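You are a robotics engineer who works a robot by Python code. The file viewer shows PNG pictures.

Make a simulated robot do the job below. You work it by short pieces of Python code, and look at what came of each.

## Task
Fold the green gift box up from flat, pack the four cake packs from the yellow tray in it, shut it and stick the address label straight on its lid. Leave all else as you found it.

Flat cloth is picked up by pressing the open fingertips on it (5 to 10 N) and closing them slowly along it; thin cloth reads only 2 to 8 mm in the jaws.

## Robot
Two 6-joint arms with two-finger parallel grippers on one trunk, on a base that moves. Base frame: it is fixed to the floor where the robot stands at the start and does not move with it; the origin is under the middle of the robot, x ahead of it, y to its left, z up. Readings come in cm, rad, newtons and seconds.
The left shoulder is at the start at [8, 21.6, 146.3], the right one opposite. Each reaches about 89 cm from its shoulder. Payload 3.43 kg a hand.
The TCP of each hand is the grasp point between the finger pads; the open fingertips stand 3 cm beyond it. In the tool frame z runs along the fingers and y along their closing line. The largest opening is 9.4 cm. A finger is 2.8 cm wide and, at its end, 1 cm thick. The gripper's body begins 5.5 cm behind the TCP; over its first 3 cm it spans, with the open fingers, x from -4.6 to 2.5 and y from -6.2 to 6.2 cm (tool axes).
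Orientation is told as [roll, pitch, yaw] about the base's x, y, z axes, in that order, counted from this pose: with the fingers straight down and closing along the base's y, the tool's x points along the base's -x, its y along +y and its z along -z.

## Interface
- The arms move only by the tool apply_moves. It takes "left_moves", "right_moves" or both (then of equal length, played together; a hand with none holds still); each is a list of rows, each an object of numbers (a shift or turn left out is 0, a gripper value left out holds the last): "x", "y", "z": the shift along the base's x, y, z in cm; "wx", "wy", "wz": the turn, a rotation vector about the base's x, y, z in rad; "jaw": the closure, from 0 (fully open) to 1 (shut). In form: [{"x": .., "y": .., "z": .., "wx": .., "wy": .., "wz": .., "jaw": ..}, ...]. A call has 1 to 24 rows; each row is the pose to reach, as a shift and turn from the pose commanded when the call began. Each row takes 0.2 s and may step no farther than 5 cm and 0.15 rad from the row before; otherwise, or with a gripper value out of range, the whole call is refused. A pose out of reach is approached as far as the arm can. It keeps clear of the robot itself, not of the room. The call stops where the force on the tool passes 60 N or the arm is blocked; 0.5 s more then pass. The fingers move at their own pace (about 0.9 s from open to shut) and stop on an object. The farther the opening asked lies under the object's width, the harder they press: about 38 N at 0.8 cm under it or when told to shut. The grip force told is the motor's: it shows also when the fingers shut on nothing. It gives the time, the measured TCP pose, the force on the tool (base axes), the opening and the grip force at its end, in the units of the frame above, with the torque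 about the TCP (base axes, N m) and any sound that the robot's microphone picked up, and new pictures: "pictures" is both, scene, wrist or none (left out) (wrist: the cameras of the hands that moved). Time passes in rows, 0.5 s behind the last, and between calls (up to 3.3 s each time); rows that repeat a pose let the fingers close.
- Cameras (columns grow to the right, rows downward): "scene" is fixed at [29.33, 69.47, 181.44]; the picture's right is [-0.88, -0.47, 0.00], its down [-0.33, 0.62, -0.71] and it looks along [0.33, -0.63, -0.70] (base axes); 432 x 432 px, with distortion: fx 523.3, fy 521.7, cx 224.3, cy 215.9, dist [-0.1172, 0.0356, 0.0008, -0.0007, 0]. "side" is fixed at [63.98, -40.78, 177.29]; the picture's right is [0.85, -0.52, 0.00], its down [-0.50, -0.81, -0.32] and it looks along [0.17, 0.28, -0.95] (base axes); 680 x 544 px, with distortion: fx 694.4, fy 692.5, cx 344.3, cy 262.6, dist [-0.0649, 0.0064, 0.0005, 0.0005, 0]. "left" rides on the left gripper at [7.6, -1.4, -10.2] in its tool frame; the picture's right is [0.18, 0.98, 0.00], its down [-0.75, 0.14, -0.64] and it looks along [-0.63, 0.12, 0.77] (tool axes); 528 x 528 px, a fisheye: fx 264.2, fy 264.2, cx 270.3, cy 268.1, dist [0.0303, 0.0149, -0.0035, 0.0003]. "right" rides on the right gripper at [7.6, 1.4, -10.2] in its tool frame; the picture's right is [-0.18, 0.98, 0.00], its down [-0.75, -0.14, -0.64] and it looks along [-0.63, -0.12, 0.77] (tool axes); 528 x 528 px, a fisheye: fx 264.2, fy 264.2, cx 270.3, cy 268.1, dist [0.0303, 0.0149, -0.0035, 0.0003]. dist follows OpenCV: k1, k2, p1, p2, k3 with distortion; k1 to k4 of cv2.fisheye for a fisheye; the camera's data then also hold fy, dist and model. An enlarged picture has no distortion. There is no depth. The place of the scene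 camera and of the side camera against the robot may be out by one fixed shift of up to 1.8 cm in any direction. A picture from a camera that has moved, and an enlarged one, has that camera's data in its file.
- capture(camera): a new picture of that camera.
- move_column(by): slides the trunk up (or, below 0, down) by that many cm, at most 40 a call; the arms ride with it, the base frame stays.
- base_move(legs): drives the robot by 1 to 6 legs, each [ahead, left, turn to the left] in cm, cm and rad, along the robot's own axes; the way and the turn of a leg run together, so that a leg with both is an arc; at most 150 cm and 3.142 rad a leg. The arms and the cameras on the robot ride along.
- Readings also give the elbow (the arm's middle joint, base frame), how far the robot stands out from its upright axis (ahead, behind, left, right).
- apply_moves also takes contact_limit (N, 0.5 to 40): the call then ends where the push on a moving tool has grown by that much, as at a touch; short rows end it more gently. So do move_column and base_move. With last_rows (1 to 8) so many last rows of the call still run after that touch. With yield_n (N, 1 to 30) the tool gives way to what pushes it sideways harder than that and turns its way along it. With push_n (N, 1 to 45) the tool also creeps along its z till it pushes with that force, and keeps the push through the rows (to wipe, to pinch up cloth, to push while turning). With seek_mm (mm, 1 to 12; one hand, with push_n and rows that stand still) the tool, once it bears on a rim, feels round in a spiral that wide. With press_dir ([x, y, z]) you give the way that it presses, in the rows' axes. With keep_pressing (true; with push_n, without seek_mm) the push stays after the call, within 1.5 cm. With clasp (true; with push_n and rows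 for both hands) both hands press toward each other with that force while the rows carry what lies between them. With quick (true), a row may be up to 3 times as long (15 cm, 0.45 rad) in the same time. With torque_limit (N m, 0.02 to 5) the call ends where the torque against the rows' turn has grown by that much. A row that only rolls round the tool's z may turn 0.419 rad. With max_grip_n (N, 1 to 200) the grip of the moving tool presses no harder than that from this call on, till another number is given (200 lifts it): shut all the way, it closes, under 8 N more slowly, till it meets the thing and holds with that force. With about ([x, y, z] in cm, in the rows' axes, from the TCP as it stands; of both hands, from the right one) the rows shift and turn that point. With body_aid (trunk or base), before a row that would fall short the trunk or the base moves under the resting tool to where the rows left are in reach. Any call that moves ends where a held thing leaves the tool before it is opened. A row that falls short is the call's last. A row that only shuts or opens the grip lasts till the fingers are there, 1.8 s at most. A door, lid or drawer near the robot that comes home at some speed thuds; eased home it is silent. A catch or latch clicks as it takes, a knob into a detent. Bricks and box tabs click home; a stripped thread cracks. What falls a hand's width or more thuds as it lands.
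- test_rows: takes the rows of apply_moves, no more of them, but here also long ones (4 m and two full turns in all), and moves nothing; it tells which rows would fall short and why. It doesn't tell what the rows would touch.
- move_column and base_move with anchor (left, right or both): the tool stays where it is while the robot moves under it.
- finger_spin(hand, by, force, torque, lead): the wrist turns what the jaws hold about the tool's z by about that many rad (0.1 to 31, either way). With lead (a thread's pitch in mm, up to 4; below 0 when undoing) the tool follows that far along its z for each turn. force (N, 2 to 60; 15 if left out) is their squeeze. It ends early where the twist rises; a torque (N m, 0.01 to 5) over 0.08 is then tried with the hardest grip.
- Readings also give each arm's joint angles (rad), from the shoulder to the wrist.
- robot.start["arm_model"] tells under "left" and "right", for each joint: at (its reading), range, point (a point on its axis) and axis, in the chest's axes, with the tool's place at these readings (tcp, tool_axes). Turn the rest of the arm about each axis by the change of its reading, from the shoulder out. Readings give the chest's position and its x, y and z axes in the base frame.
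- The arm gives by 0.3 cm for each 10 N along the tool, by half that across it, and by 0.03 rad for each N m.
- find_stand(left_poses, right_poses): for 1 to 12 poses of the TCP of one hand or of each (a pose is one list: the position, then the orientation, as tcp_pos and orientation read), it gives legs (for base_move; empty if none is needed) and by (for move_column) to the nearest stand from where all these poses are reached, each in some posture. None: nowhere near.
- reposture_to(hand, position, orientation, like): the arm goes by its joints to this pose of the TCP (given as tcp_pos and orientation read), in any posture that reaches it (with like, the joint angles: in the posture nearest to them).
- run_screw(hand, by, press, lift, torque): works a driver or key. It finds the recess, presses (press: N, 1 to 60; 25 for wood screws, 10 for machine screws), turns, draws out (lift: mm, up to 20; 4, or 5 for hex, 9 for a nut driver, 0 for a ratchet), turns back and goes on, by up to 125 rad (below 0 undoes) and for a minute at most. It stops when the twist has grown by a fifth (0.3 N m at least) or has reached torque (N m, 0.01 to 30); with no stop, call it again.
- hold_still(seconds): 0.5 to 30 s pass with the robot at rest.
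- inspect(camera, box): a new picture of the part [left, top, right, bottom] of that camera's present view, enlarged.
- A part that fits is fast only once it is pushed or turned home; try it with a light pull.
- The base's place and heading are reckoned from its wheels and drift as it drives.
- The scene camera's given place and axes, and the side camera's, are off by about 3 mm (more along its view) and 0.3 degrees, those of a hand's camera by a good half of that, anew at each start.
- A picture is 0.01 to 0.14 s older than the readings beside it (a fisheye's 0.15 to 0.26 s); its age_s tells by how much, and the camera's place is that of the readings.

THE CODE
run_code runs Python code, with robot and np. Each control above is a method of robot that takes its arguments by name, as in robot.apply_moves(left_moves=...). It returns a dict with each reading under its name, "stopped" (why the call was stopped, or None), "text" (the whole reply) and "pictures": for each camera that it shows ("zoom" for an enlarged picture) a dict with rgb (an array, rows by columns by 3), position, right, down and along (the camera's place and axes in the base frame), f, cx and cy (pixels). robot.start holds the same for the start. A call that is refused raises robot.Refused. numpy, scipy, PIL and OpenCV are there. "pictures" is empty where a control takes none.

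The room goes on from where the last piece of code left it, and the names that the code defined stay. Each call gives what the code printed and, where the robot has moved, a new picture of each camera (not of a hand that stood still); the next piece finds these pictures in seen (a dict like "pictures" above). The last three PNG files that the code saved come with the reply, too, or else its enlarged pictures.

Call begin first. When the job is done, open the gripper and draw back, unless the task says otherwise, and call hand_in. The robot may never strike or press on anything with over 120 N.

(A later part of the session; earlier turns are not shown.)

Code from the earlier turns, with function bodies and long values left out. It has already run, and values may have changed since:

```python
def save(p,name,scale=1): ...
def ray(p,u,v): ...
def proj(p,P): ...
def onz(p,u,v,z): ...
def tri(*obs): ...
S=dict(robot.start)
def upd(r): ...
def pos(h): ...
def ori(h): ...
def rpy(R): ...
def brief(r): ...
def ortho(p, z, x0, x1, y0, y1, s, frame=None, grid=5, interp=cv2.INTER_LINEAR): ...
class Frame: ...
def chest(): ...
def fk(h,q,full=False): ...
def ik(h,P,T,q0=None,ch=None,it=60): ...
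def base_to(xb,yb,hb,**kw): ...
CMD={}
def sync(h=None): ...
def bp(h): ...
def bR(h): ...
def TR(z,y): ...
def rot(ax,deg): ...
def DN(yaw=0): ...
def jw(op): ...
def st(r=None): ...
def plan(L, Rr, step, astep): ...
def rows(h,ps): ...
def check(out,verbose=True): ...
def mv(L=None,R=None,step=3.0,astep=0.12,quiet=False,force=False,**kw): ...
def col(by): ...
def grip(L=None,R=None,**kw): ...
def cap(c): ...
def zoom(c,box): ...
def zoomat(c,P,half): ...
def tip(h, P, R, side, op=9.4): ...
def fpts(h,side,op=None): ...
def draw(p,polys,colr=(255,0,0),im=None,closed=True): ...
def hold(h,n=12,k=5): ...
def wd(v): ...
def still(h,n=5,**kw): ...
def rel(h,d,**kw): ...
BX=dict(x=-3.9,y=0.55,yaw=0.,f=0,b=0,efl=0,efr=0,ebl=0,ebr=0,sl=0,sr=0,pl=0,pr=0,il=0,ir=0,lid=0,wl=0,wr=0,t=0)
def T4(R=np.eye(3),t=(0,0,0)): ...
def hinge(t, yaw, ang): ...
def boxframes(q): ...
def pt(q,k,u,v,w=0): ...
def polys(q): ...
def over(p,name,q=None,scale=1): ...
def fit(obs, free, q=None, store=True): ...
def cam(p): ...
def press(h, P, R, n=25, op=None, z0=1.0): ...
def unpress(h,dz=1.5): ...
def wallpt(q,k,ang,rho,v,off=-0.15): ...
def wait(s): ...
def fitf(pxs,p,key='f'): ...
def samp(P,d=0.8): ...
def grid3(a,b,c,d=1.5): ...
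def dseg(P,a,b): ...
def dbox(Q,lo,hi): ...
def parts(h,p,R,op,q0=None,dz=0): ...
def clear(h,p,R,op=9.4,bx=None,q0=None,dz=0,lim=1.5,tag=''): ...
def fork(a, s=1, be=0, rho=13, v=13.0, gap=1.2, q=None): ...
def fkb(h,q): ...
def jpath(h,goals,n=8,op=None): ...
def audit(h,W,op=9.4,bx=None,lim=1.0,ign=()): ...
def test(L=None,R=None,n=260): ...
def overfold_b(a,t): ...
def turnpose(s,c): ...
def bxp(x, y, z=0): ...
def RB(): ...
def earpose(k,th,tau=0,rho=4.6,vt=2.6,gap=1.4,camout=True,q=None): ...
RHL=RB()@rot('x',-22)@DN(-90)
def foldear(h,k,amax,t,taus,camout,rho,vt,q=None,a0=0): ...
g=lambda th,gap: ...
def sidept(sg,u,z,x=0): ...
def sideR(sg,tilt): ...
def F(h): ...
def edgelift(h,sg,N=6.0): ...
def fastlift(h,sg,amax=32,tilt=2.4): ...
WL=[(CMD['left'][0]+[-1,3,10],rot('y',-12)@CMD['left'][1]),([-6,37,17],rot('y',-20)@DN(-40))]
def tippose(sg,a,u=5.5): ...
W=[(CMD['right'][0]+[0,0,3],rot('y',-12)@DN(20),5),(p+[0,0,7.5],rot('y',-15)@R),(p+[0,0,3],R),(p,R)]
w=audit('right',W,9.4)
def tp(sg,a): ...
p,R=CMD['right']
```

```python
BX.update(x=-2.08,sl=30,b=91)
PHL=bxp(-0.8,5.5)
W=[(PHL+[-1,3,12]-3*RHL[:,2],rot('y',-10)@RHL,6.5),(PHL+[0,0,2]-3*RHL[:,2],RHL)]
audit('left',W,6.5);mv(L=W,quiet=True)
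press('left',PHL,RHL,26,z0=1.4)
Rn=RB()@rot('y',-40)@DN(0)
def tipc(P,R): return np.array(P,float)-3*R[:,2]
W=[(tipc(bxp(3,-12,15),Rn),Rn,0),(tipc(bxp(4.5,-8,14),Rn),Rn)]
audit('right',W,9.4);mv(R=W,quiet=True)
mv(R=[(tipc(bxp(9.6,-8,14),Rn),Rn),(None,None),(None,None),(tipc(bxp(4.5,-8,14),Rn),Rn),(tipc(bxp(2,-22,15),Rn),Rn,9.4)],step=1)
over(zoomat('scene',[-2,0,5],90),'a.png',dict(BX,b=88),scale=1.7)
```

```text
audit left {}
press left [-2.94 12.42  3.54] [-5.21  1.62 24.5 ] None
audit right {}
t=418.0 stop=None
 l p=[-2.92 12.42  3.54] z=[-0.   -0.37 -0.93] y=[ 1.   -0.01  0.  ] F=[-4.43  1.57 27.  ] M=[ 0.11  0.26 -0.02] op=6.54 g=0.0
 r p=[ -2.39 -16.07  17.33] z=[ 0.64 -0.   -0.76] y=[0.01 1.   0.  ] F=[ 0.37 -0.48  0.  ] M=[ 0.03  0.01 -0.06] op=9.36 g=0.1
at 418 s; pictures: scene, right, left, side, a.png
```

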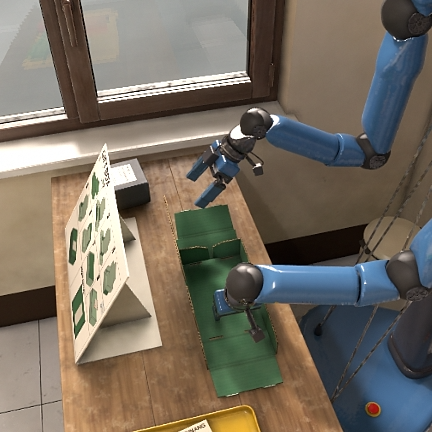

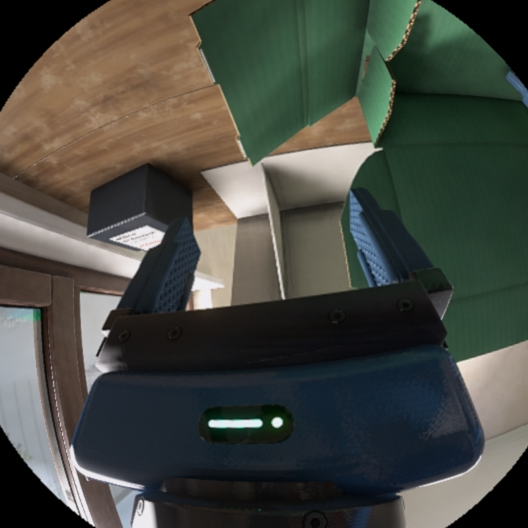

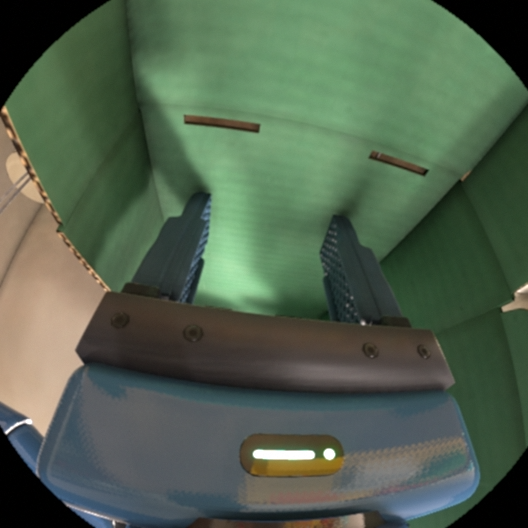

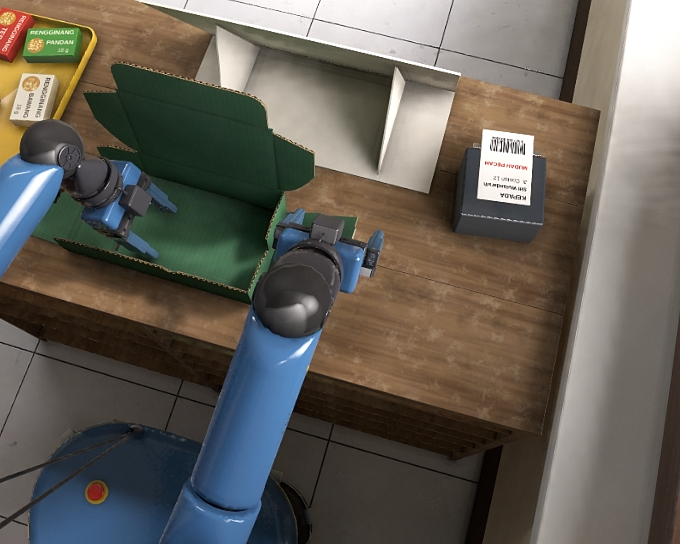

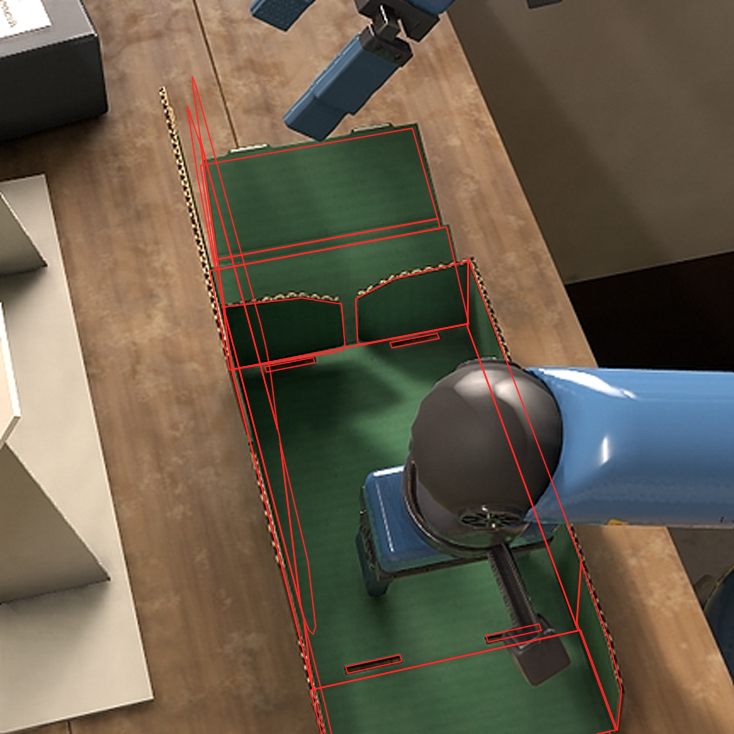

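```python
BX.update(b=86.5,lid=-3,f=90,x=-2.12)
def raise_side(h,sg,a0,a1=90):
    K='L' if h=='left' else 'R';Rs=sideR(sg,8);L=13.45
    def P(a,back=0):
        a=np.radians(a);u,z=-L*np.cos(a)-0.15*np.sin(a),0.15+L*np.sin(a)
        d=2.5;ut=u+d*np.tan(np.radians(8))
        ut=min(ut,-(z-d-0.15)/np.tan(a)-0.15)
        return (tip(h,sidept(sg,ut-back,z-d),Rs,sg),Rs,9.4)
    p0=P(a0,1.5)
    W=[(p0[0]+[0,0,5],Rs,9.4),p0]
    audit(h,W,9.4)
    mv(**{K:W},quiet=True,step=2)
    mv(**{K:[P(a) for a in np.linspace(a0,60,7)]+[(None,None)]*2},step=1.2)
    if np.linalg.norm(F(h))<8:
        mv(**{K:[P(a) for a in np.linspace(64,a1,8)]+[(None,None)]*3},step=1.2)
    return P
Pside=raise_side('right',-1,30,89)
over(cap('right'),'b.png',dict(BX,sl=89),scale=1.7)
over(zoomat('scene',[-2,-4,7],60),'a.png',dict(BX,sl=89),scale=1.7)
```

```text
audit right {}
t=422.4 stop=None
 l p=[-2.91 12.42  3.54] z=[-0.   -0.37 -0.93] y=[ 1.   -0.01  0.  ] F=[-4.22  1.51 25.8 ] M=[ 0.09  0.3  -0.05] op=6.54 g=0.1
 r p=[-2.24 -8.02 13.  ] z=[-0.    0.14 -0.99] y=[0.01 0.99 0.14] F=[-0.54 -0.86  1.1 ] M=[-0.03 -0.02 -0.01] op=9.35 g=0.1
t=424.7 stop=None
 l p=[-2.91 12.42  3.54] z=[-0.   -0.37 -0.93] y=[ 1.   -0.01  0.  ] F=[-3.45  2.03 27.1 ] M=[ 0.11  0.25 -0.05] op=6.54 g=0.1
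 r p=[-2.16 -1.95 14.8 ] z=[-0.    0.14 -0.99] y=[0.01 0.99 0.14] F=[-0.05 -0.64  0.3 ] M=[-0.03 -0.03  0.  ] op=9.35 g=0.1
at 425 s; pictures: scene, right, side, b.png, a.png
```

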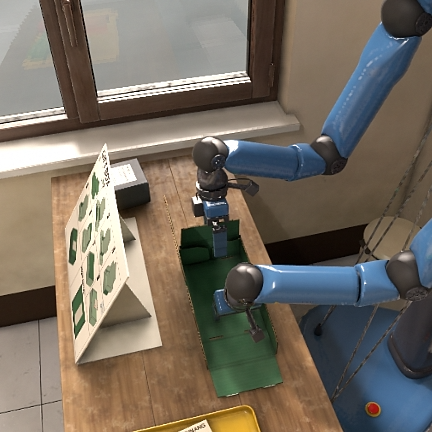

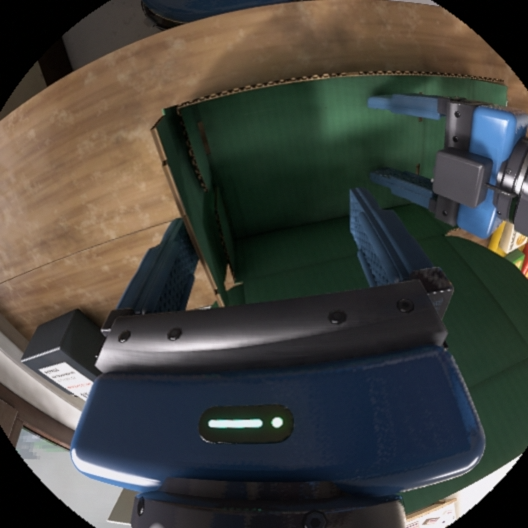

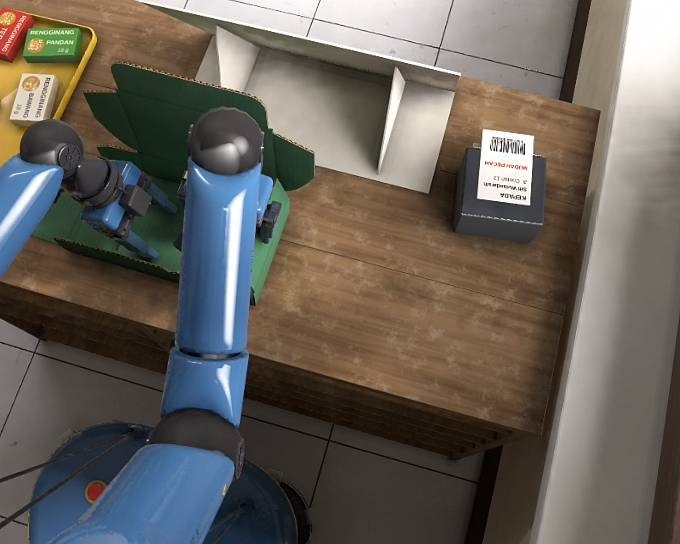

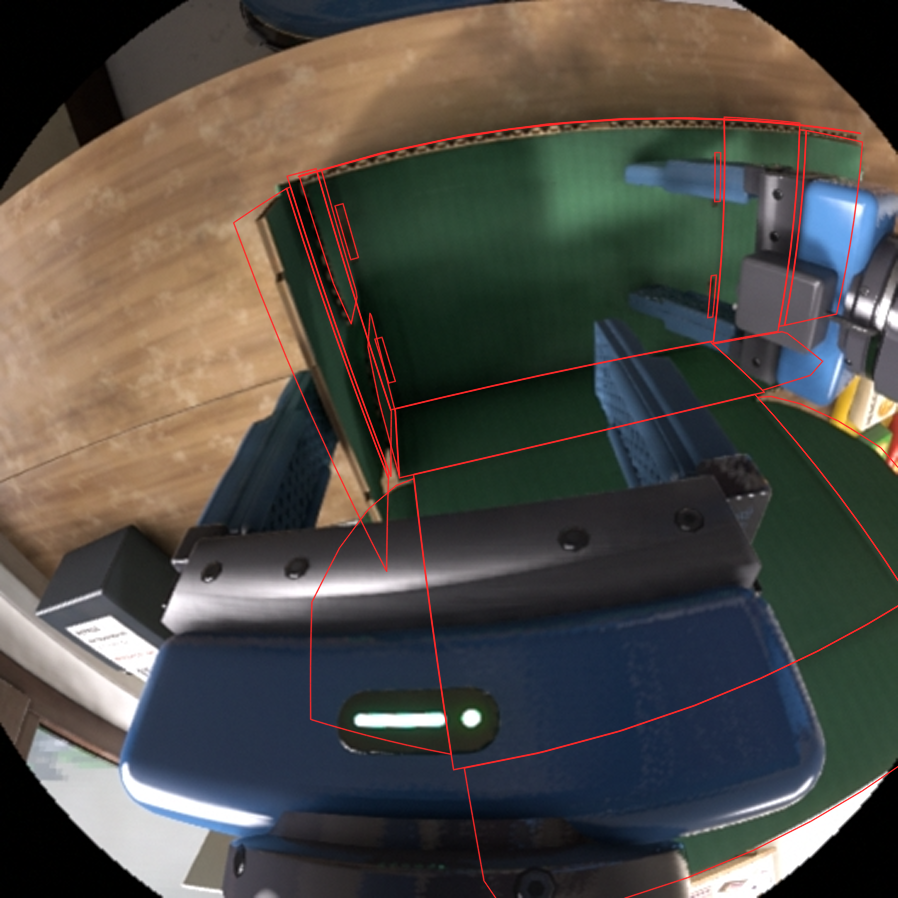

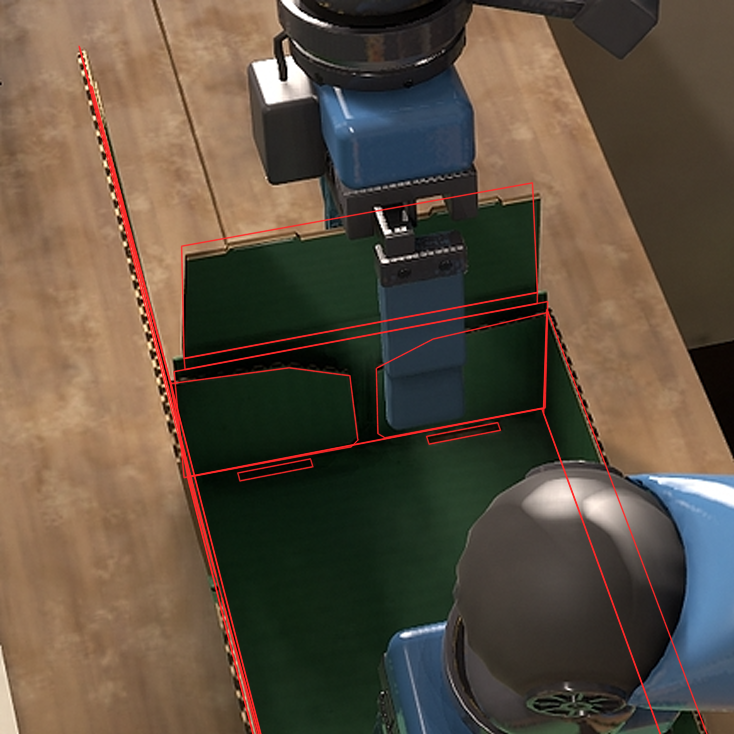

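```python
def rollpt(psi,rho):
    s=np.radians(min(0.6*psi,95));p=np.radians(psi)
    return 0.65*np.sin(s)+rho*np.sin(p)-0.15*np.cos(p), 6.65+0.65*np.cos(s)+rho*np.cos(p)+0.15*np.sin(p)
def stage1b(h,sg):
    K='L' if h=='left' else 'R';Rs=sideR(sg,5)
    P=lambda psi,op:(tip(h,sidept(sg,*rollpt(psi,4.4)),Rs,sg,op),Rs,op)
    W=[P(4,9.4),P(8,8),P(12,6.5),P(16,5.2),P(20,5.2)]+[P(a,5.2) for a in range(26,78,7)]
    mv(**{K:W+[(None,None)]*3},step=1.2)
    return P
P=stage1b('right',-1)
over(cap('right'),'b.png',dict(BX,sl=90,pl=45,il=30),scale=1.7)
over(zoomat('scene',[-2,-4,7],60),'a.png',dict(BX,sl=90,pl=45,il=30),scale=1.7)
```

```text
t=428.0 stop=None
 l p=[-2.9  12.42  3.54] z=[-0.   -0.37 -0.93] y=[ 1.   -0.01  0.  ] F=[-4.35  1.08 26.4 ] M=[0.05 0.3  0.  ] op=6.54 g=0.0
 r p=[-2.33  1.25 11.89] z=[ 0.    0.09 -1.  ] y=[0.01 1.   0.09] F=[ 1.49 -0.17  2.4 ] M=[-0.08 -0.02  0.02] op=5.24 g=0.0
at 428 s; pictures: scene, right, side, b.png, a.png
```

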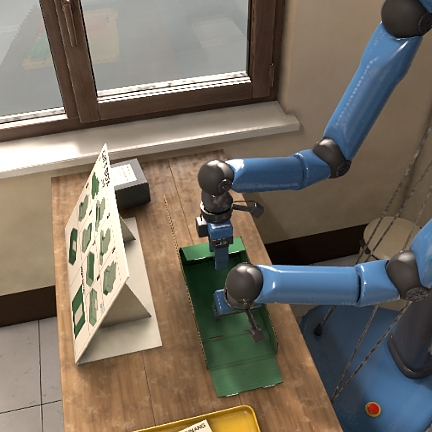

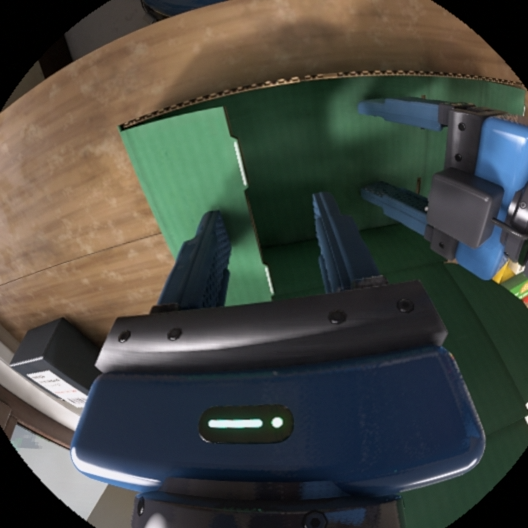

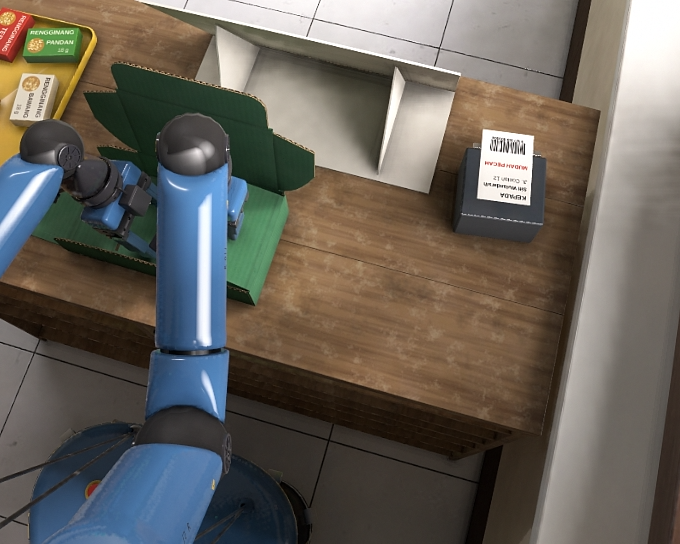

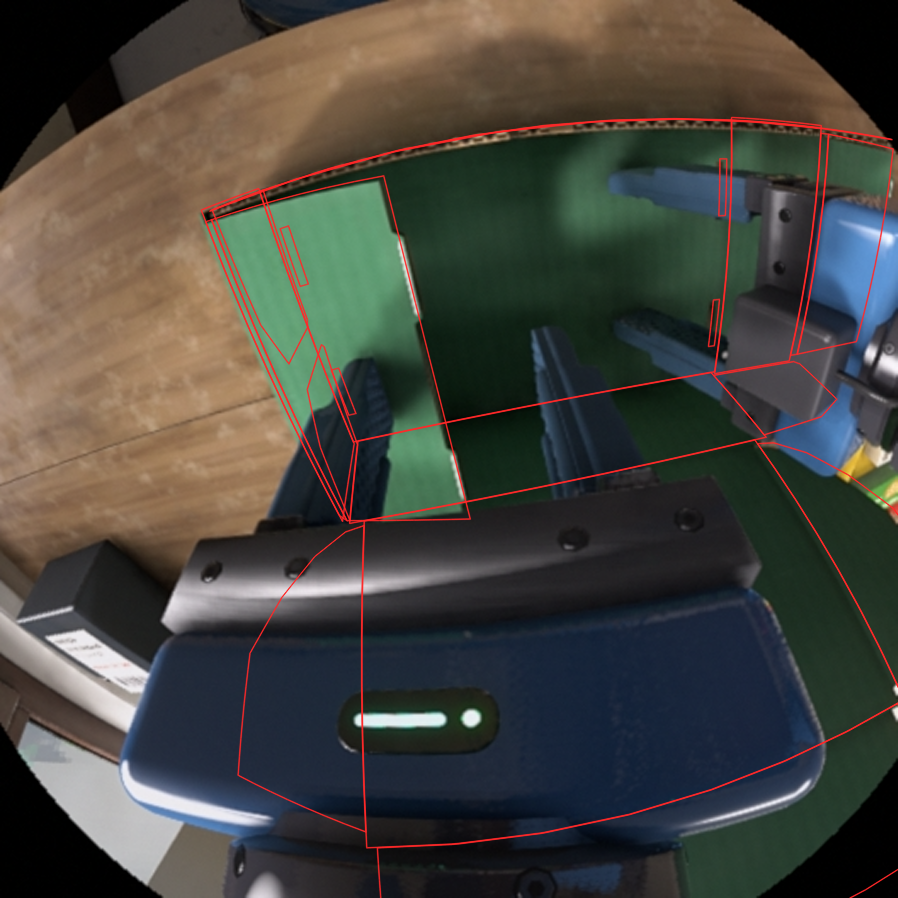

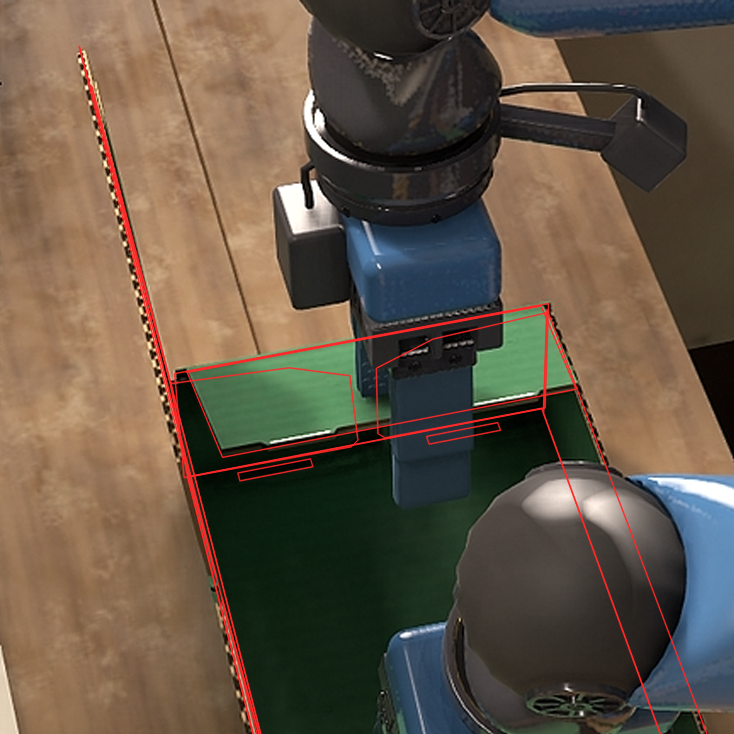

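```python
Rs=sideR(-1,0)
def PP(u,z,op=5.2,tilt=0,h='right',sg=-1): 
    Rs=sideR(sg,tilt);return (tip(h,sidept(sg,u,z),Rs,sg,op),Rs,op)
mv(R=[PP(5.2,7.6,tilt=3),PP(5.4,6.9),PP(5.5,6.2)]+[(None,None)]*3,step=0.8)
wait(6)
mv(R=[PP(5.3,8),PP(4.2,10),PP(2,12),PP(0,14.5),PP(-3,15.5)]+[(None,None)]*4,step=1.2,force=True)
pr=cap('right');zs=zoomat('scene',[-2,-4,7],60)
over(pr,'b.png',dict(BX,sl=70,pl=25,il=20),scale=1.7)
over(zs,'a.png',dict(BX,sl=70,pl=25,il=20),scale=1.7)
```

```text
t=429.7 stop=None
 l p=[-2.9  12.42  3.54] z=[-0.   -0.37 -0.93] y=[ 1.   -0.01  0.  ] F=[-3.52  1.95 26.  ] M=[ 0.08  0.29 -0.02] op=6.54 g=0.1
 r p=[-2.09  2.22  9.51] z=[-0.01 -0.   -1.  ] y=[ 0.01  1.   -0.  ] F=[ 0.32 -1.26  2.1 ] M=[-0.1  -0.05  0.02] op=5.26 g=0.7
t=437.8 stop=None
  !! right hand out of reach, approached as far as the arm can: row 8 (row 8: joint 5 at its end (1 is at the shoulder); short by 0.9 cm and 0.0 rad)
 l p=[-2.89 12.42  3.54] z=[-0.   -0.37 -0.93] y=[ 1.   -0.01  0.  ] F=[-3.55  0.61 25.5 ] M=[ 0.08  0.35 -0.05] op=6.54 g=0.1
 r p=[-2.22 -1.45 15.31] z=[-0.  0. -1.] y=[0.01 1.   0.  ] F=[-0.45  0.84 -0.7 ] M=[ 0.02 -0.03 -0.01] op=5.21 g=0.1
at 438 s; pictures: scene, right, side, b.png, a.png
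```

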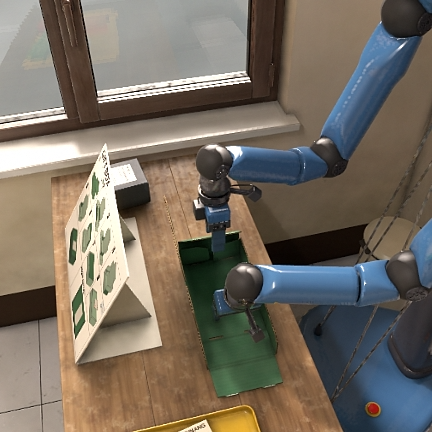

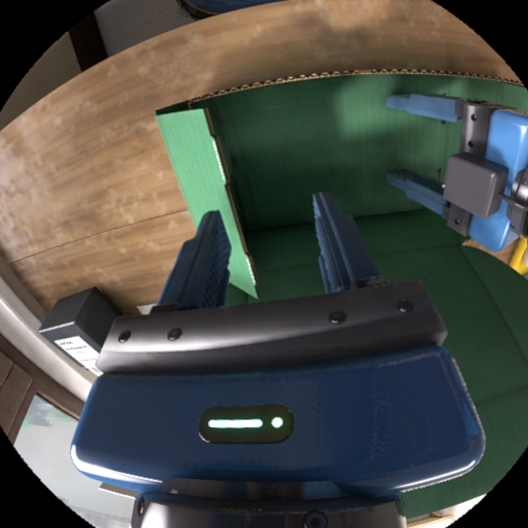

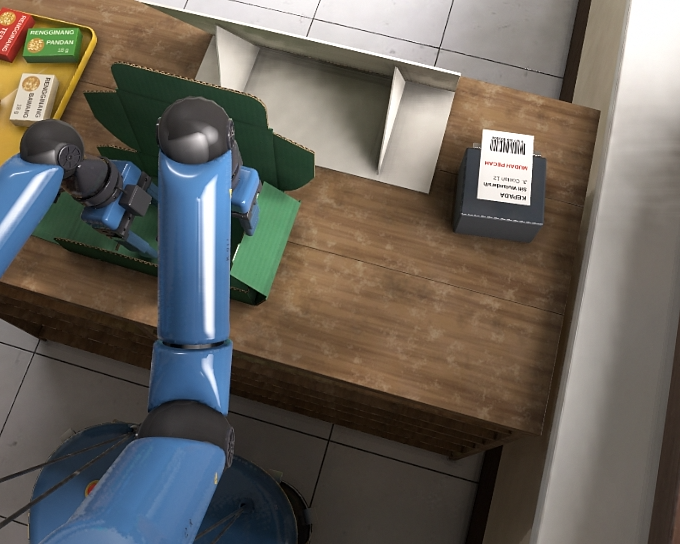

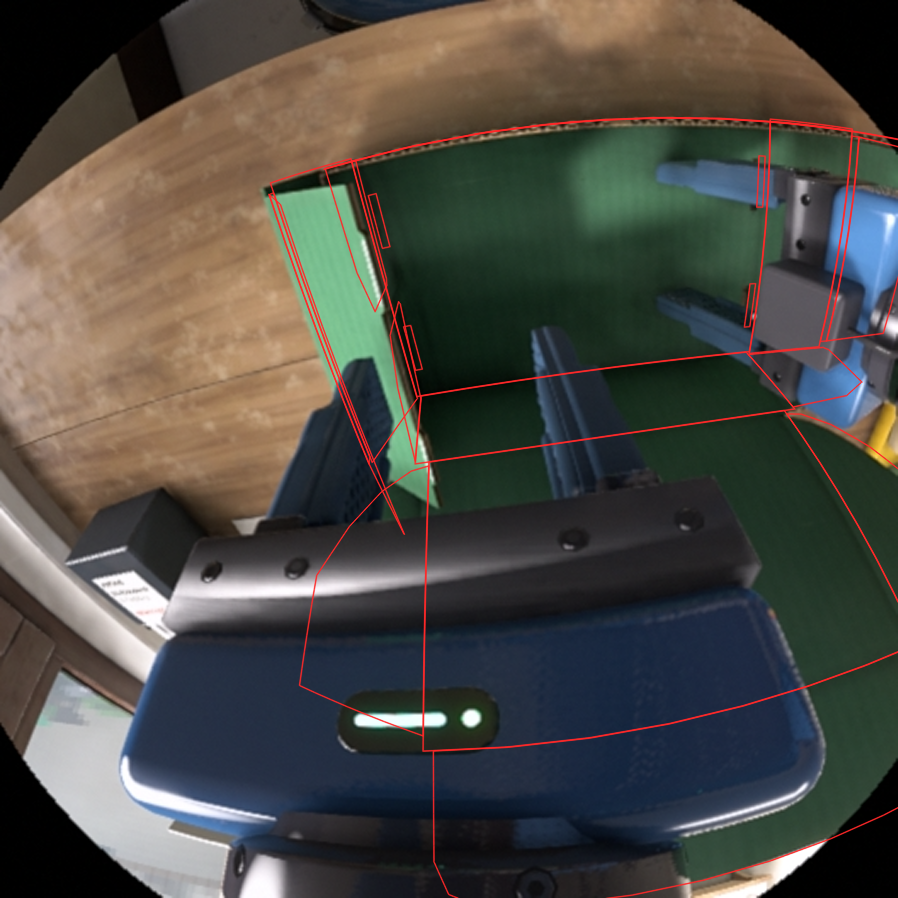

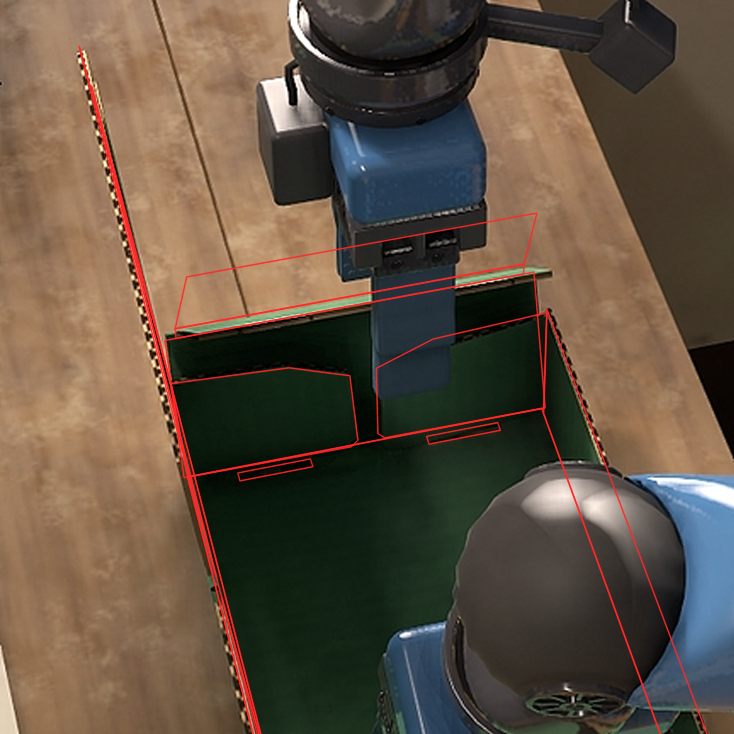

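```python
def PI(h,sg,u,z,op,tilt=0):
    Rs=sideR(sg,tilt);Rs=rot(RB()[:,1],-4)@Rs if z>9 else Rs
    return (tip(h,sidept(sg,u,z),Rs,-sg,op),Rs,op)
g=lambda *a,**k:PI('right',-1,*a,**k)
W=[g(4.0,12.6,6.5,8),g(-0.3,12.2,6.5,8),g(0.0,10.2,6.5,8)]
mv(R=W,step=1.5,quiet=True)
mv(R=[g(2.0,9.6,6.5,8),g(3.6,8.6,6.5,8),g(4.2,7.3,6.5,8),g(4.6,6.1,6.5,8),g(4.6,5.4,6.5,8)]+[(None,None)]*3,step=0.7)
over(cap('right'),'b.png',dict(BX,sl=90,pl=70,il=38),scale=1.7)
over(zoomat('scene',[-2,-4,7],60),'a.png',dict(BX,sl=90,pl=70,il=38),scale=1.7)
```

```text
t=442.9 stop=None
 l p=[-2.88 12.42  3.54] z=[-0.   -0.37 -0.93] y=[ 1.   -0.01  0.  ] F=[-4.22  1.79 26.3 ] M=[ 0.08  0.29 -0.03] op=6.54 g=0.1
 r p=[-2.18 -4.83  7.76] z=[ 0.    0.14 -0.99] y=[0.01 0.99 0.14] F=[-0.34 -0.5   0.6 ] M=[ 0.06 -0.01  0.04] op=6.5 g=0.1
at 443 s; pictures: scene, right, side, b.png, a.png
```

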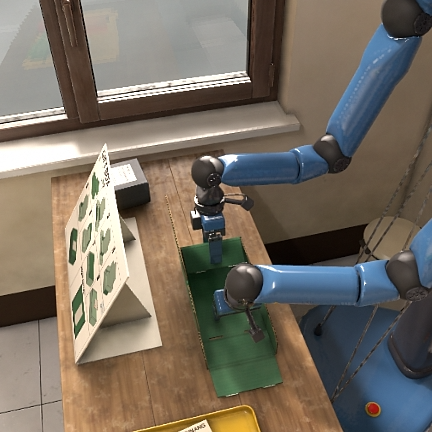

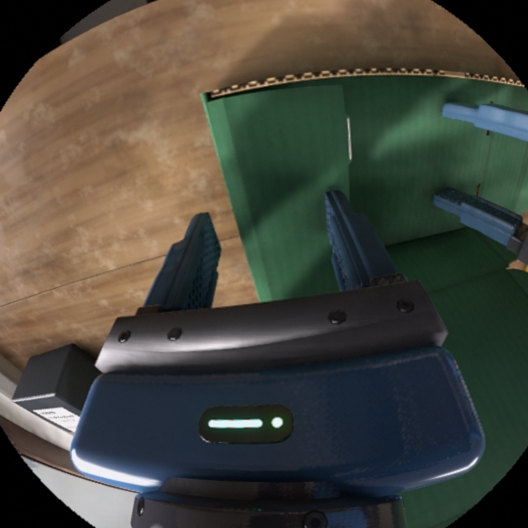

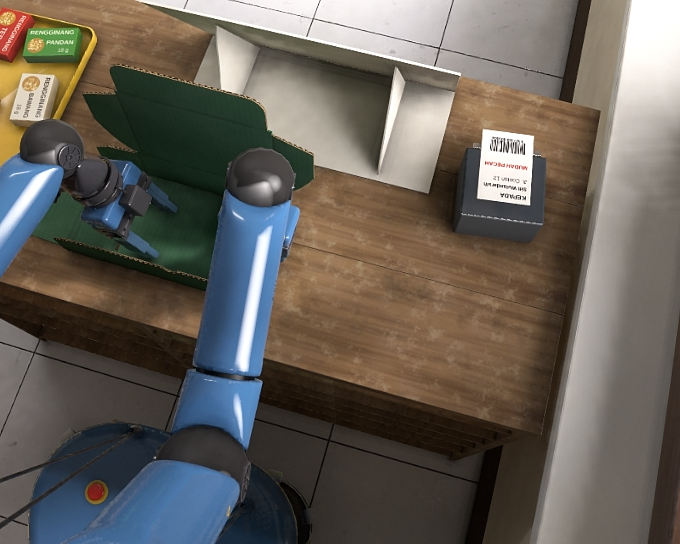

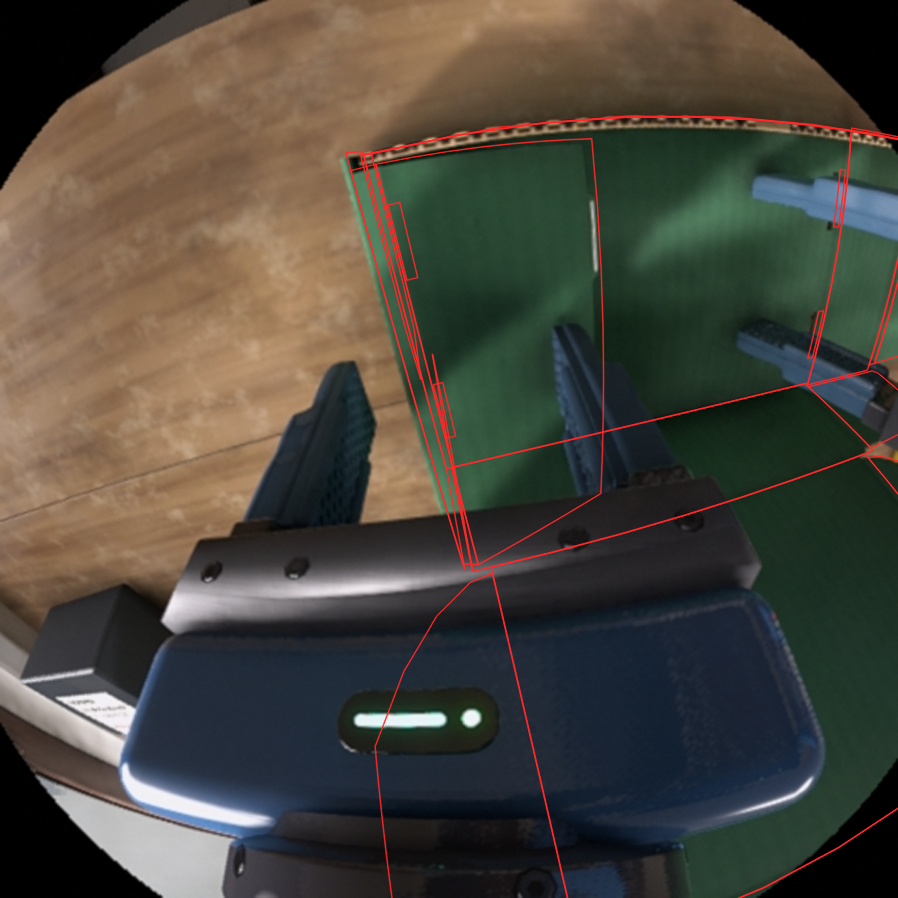

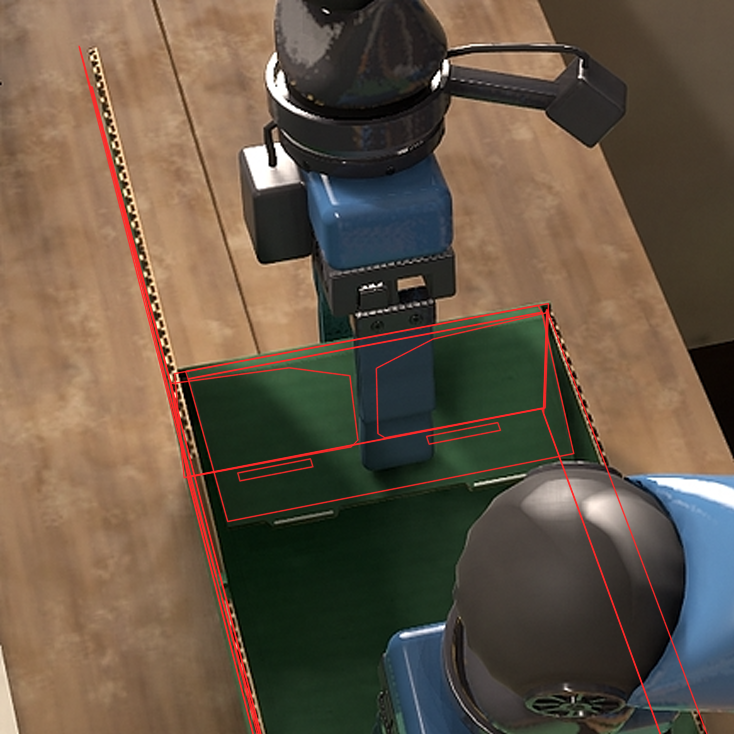

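```python
def squeeze(h,sg,steps):
    K='L' if h=='left' else 'R'
    for u,z,op,t in steps:
        w=PI(h,sg,u,z,op,t)
        r=mv(**{K:[w,(None,None),(None,None)]},step=0.4,quiet=True)
        print((u,z,op),'F',F(h),'op',S[h+'_opening'],'g',S[h+'_grip_force'],r['stopped'],[l for l in r['text'].split('\n') if 'sound' in l.lower() or 'click' in l.lower()])
        if r['stopped'] or np.linalg.norm(F(h))>20:break
squeeze('right',-1,[(4.55,5.0,5.7,5),(4.45,4.6,4.9,2),(4.0,3.9,4.4,0),(3.45,3.2,3.8,0),(2.85,2.7,3.2,0)])
over(cap('right'),'b.png',dict(BX,sl=90,pl=85,il=68),scale=1.7)
over(zoomat('scene',[-2,-4,4],50),'a.png',dict(BX,sl=90,pl=85,il=68),scale=1.7)
```

```text
(4.55, 5.0, 5.7) F [ 0.51 -0.48  2.1 ] op 5.71 g 0.1 None []
(4.45, 4.6, 4.9) F [ 0.78 -0.19  3.  ] op 4.99 g 0.8 None []
(4.0, 3.9, 4.4) F [-1.81 -0.9   8.1 ] op 4.45 g 0.5 None []
(3.45, 3.2, 3.8) F [ 1.8  -3.77  5.5 ] op 3.88 g 4.0 None []
t=447.8 stop=stopped in row 4 (right hand): the held thing left the tool; the commanded pose is now the measured one
  !! stopped in row 4 (right hand): the held thing left the tool; the commanded pose is now the measured one
 l p=[-2.87 12.46  3.64] z=[-0.   -0.37 -0.93] y=[ 1.   -0.01  0.  ] F=[-1.74  1.37 24.1 ] M=[ 0.06  0.31 -0.07] op=6.54 g=0.0
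 r p=[-2.15 -4.96  5.65] z=[ 0.  0. -1.] y=[0.01 1.   0.  ] F=[ 0.33 -1.69 -0.4 ] M=[ 0.1   0.1  -0.02] op=3.13 g=3.9
(2.85, 2.7, 3.2) F [ 0.33 -1.69 -0.4 ] op 3.13 g 3.9 stopped in row 4 (right hand): the held thing left the tool; the commanded pose is now the measured one []
at 448 s; pictures: scene, right, side, b.png, a.png
```

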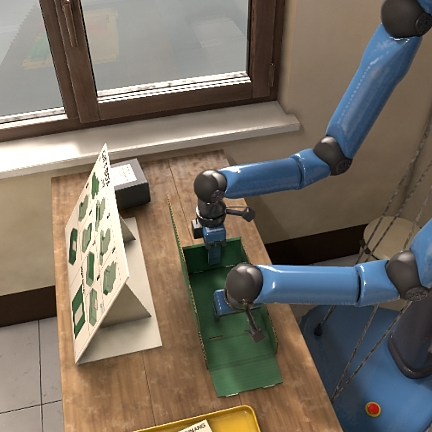

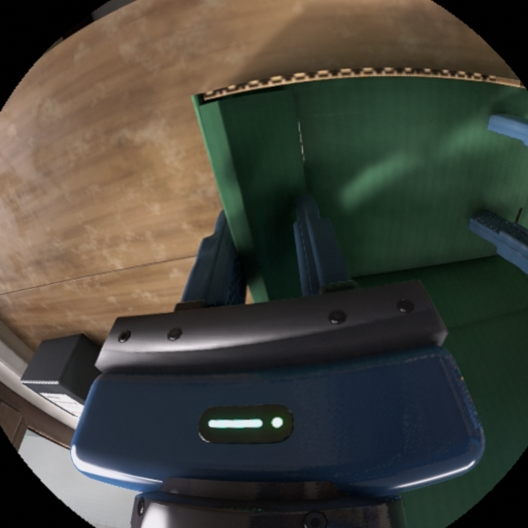

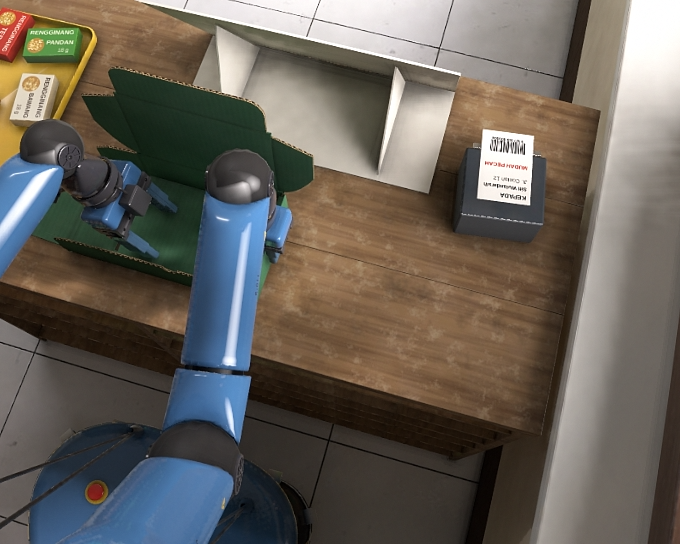

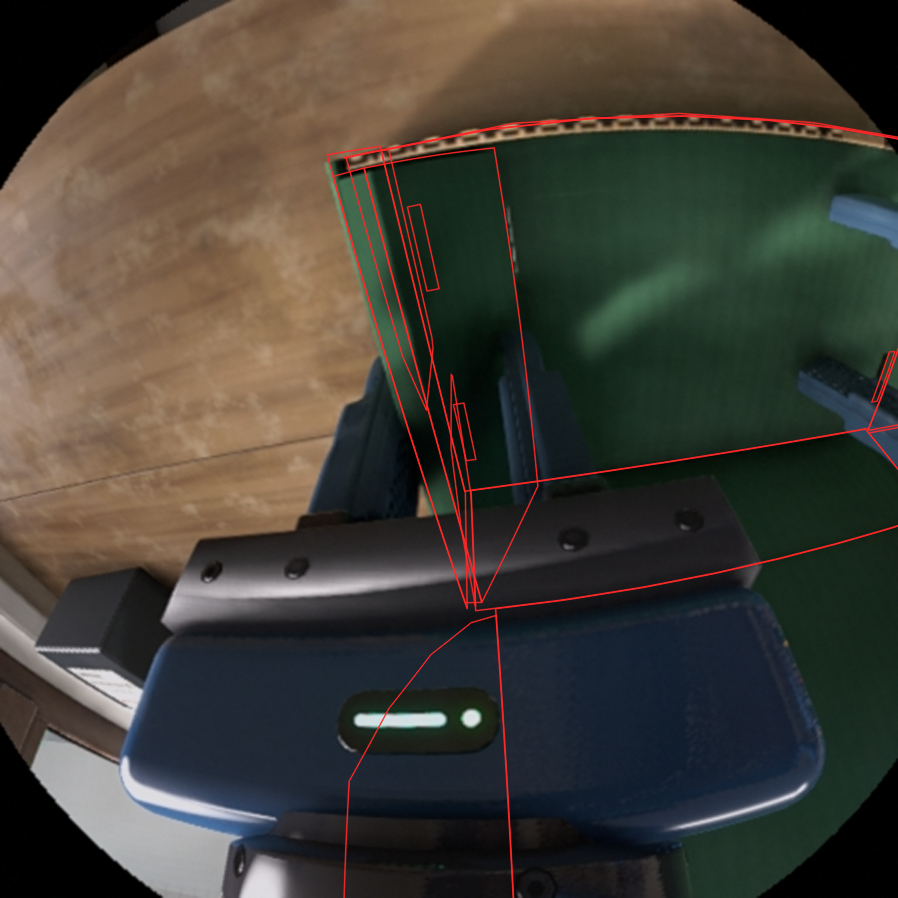

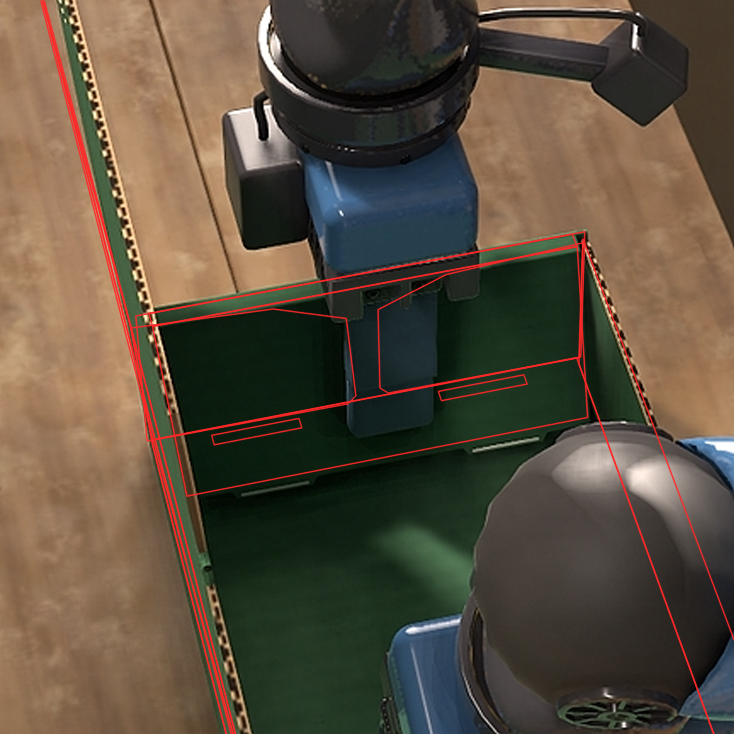

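```python
squeeze('right',-1,[(2.25,2.45,2.55,0)])
squeeze('right',-1,[(1.7,2.35,2.0,0)])
squeeze('right',-1,[(1.25,2.3,1.55,0)])
save(zoomat('scene',[-2,-4,4],50),'a.png',1.7)
save(zoomat('right',sidept(-1,1,1,-4),70),'b.png',1.3)
```

```text
(2.25, 2.45, 2.55) F [ 1.52 -6.39  4.1 ] op 2.71 g 5.6 None []
(1.7, 2.35, 2.0) F [-0.51 -4.47  5.9 ] op 2.46 g 20.2 None []
(1.25, 2.3, 1.55) F [ 0.58 -3.03  6.2 ] op 2.26 g 29.8 None []
at 450 s; pictures: scene, right, side, a.png, b.png
```

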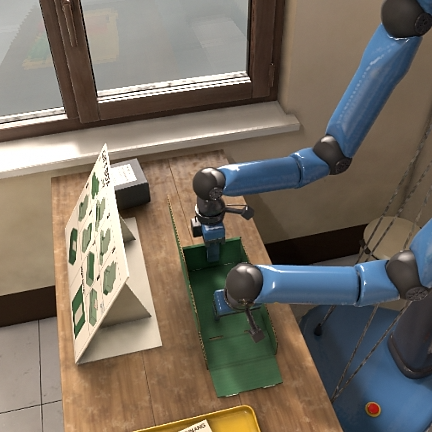

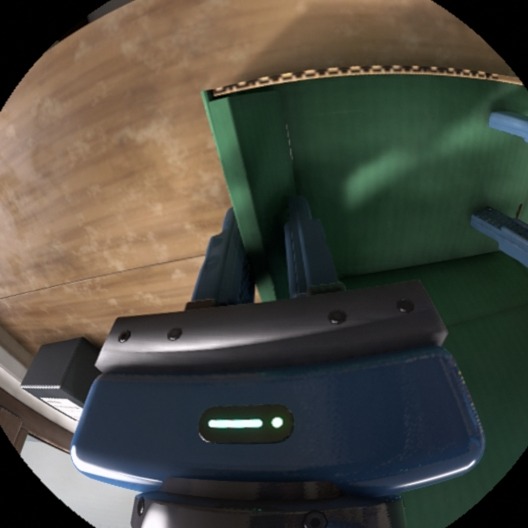

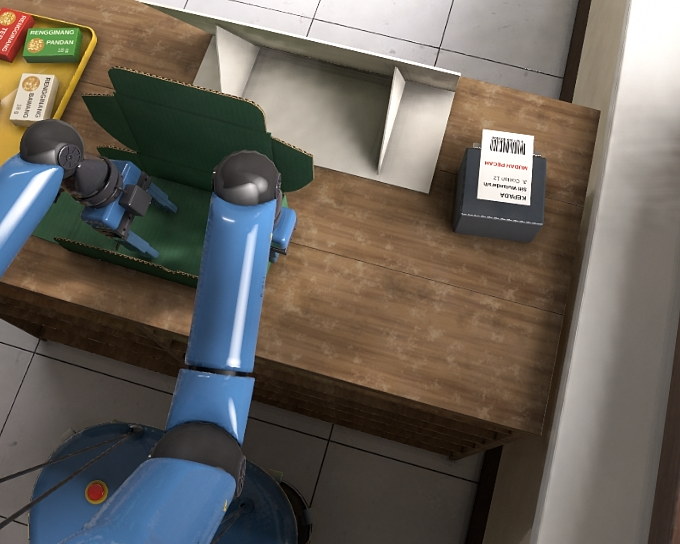

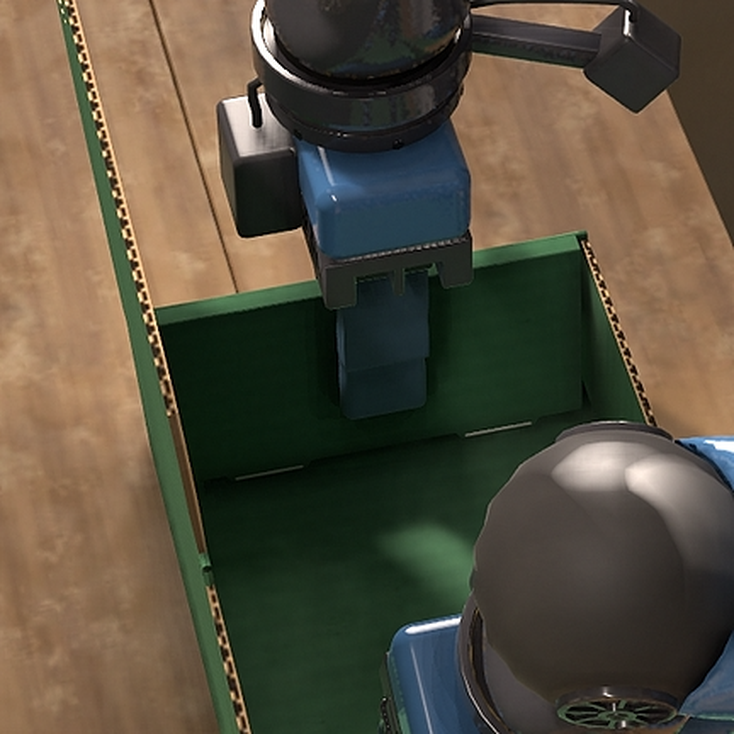

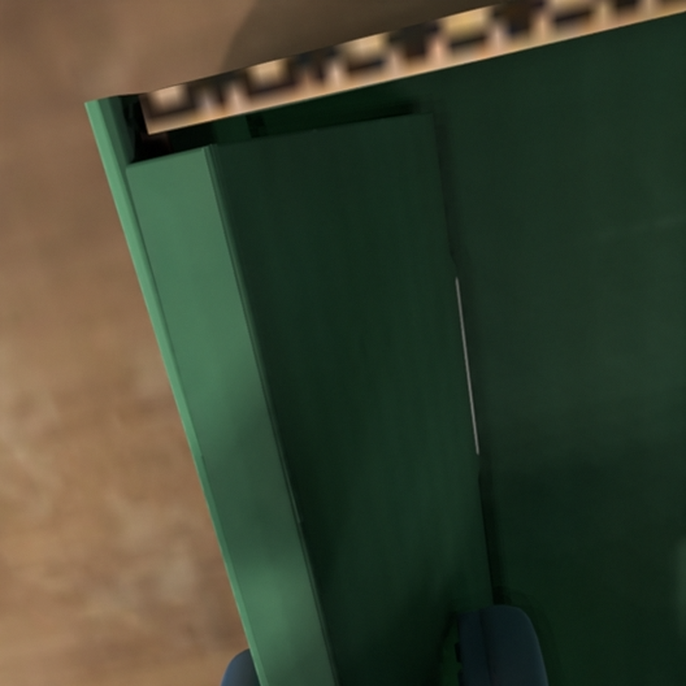

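```python
def snd(r): return [l for l in r['text'].split('\n') if any(w in l.lower() for w in('sound','click','heard','microphone'))]
p,R=CMD['right']
for dz,dy in [(0.2,-0.1),(0.4,-0.2),(0.6,-0.25)]:
    r=mv(R=[(p+[0,dy,dz],R,0),(None,None),(None,None),(None,None)],quiet=True)
    print(F('right'),S['right_opening'],S['right_grip_force'],r['stopped'],snd(r),F('left'))
save(zoomat('scene',[-2,-4,4],50),'a.png',1.7)
save(zoomat('right',sidept(-1,1,1,-4),70),'b.png',1.3)
```

```text
[ 3.49 -0.68  4.2 ] 2.05 32.2 None [] [-2.9   2.47 25.9 ]
[1.98 2.39 0.2 ] 1.81 30.1 None [] [-3.73  2.02 25.6 ]
[ 0.47  0.93 -1.3 ] 1.74 27.1 None [] [-3.17 -0.3  26.1 ]
at 453 s; pictures: scene, right, side, a.png, b.png
```

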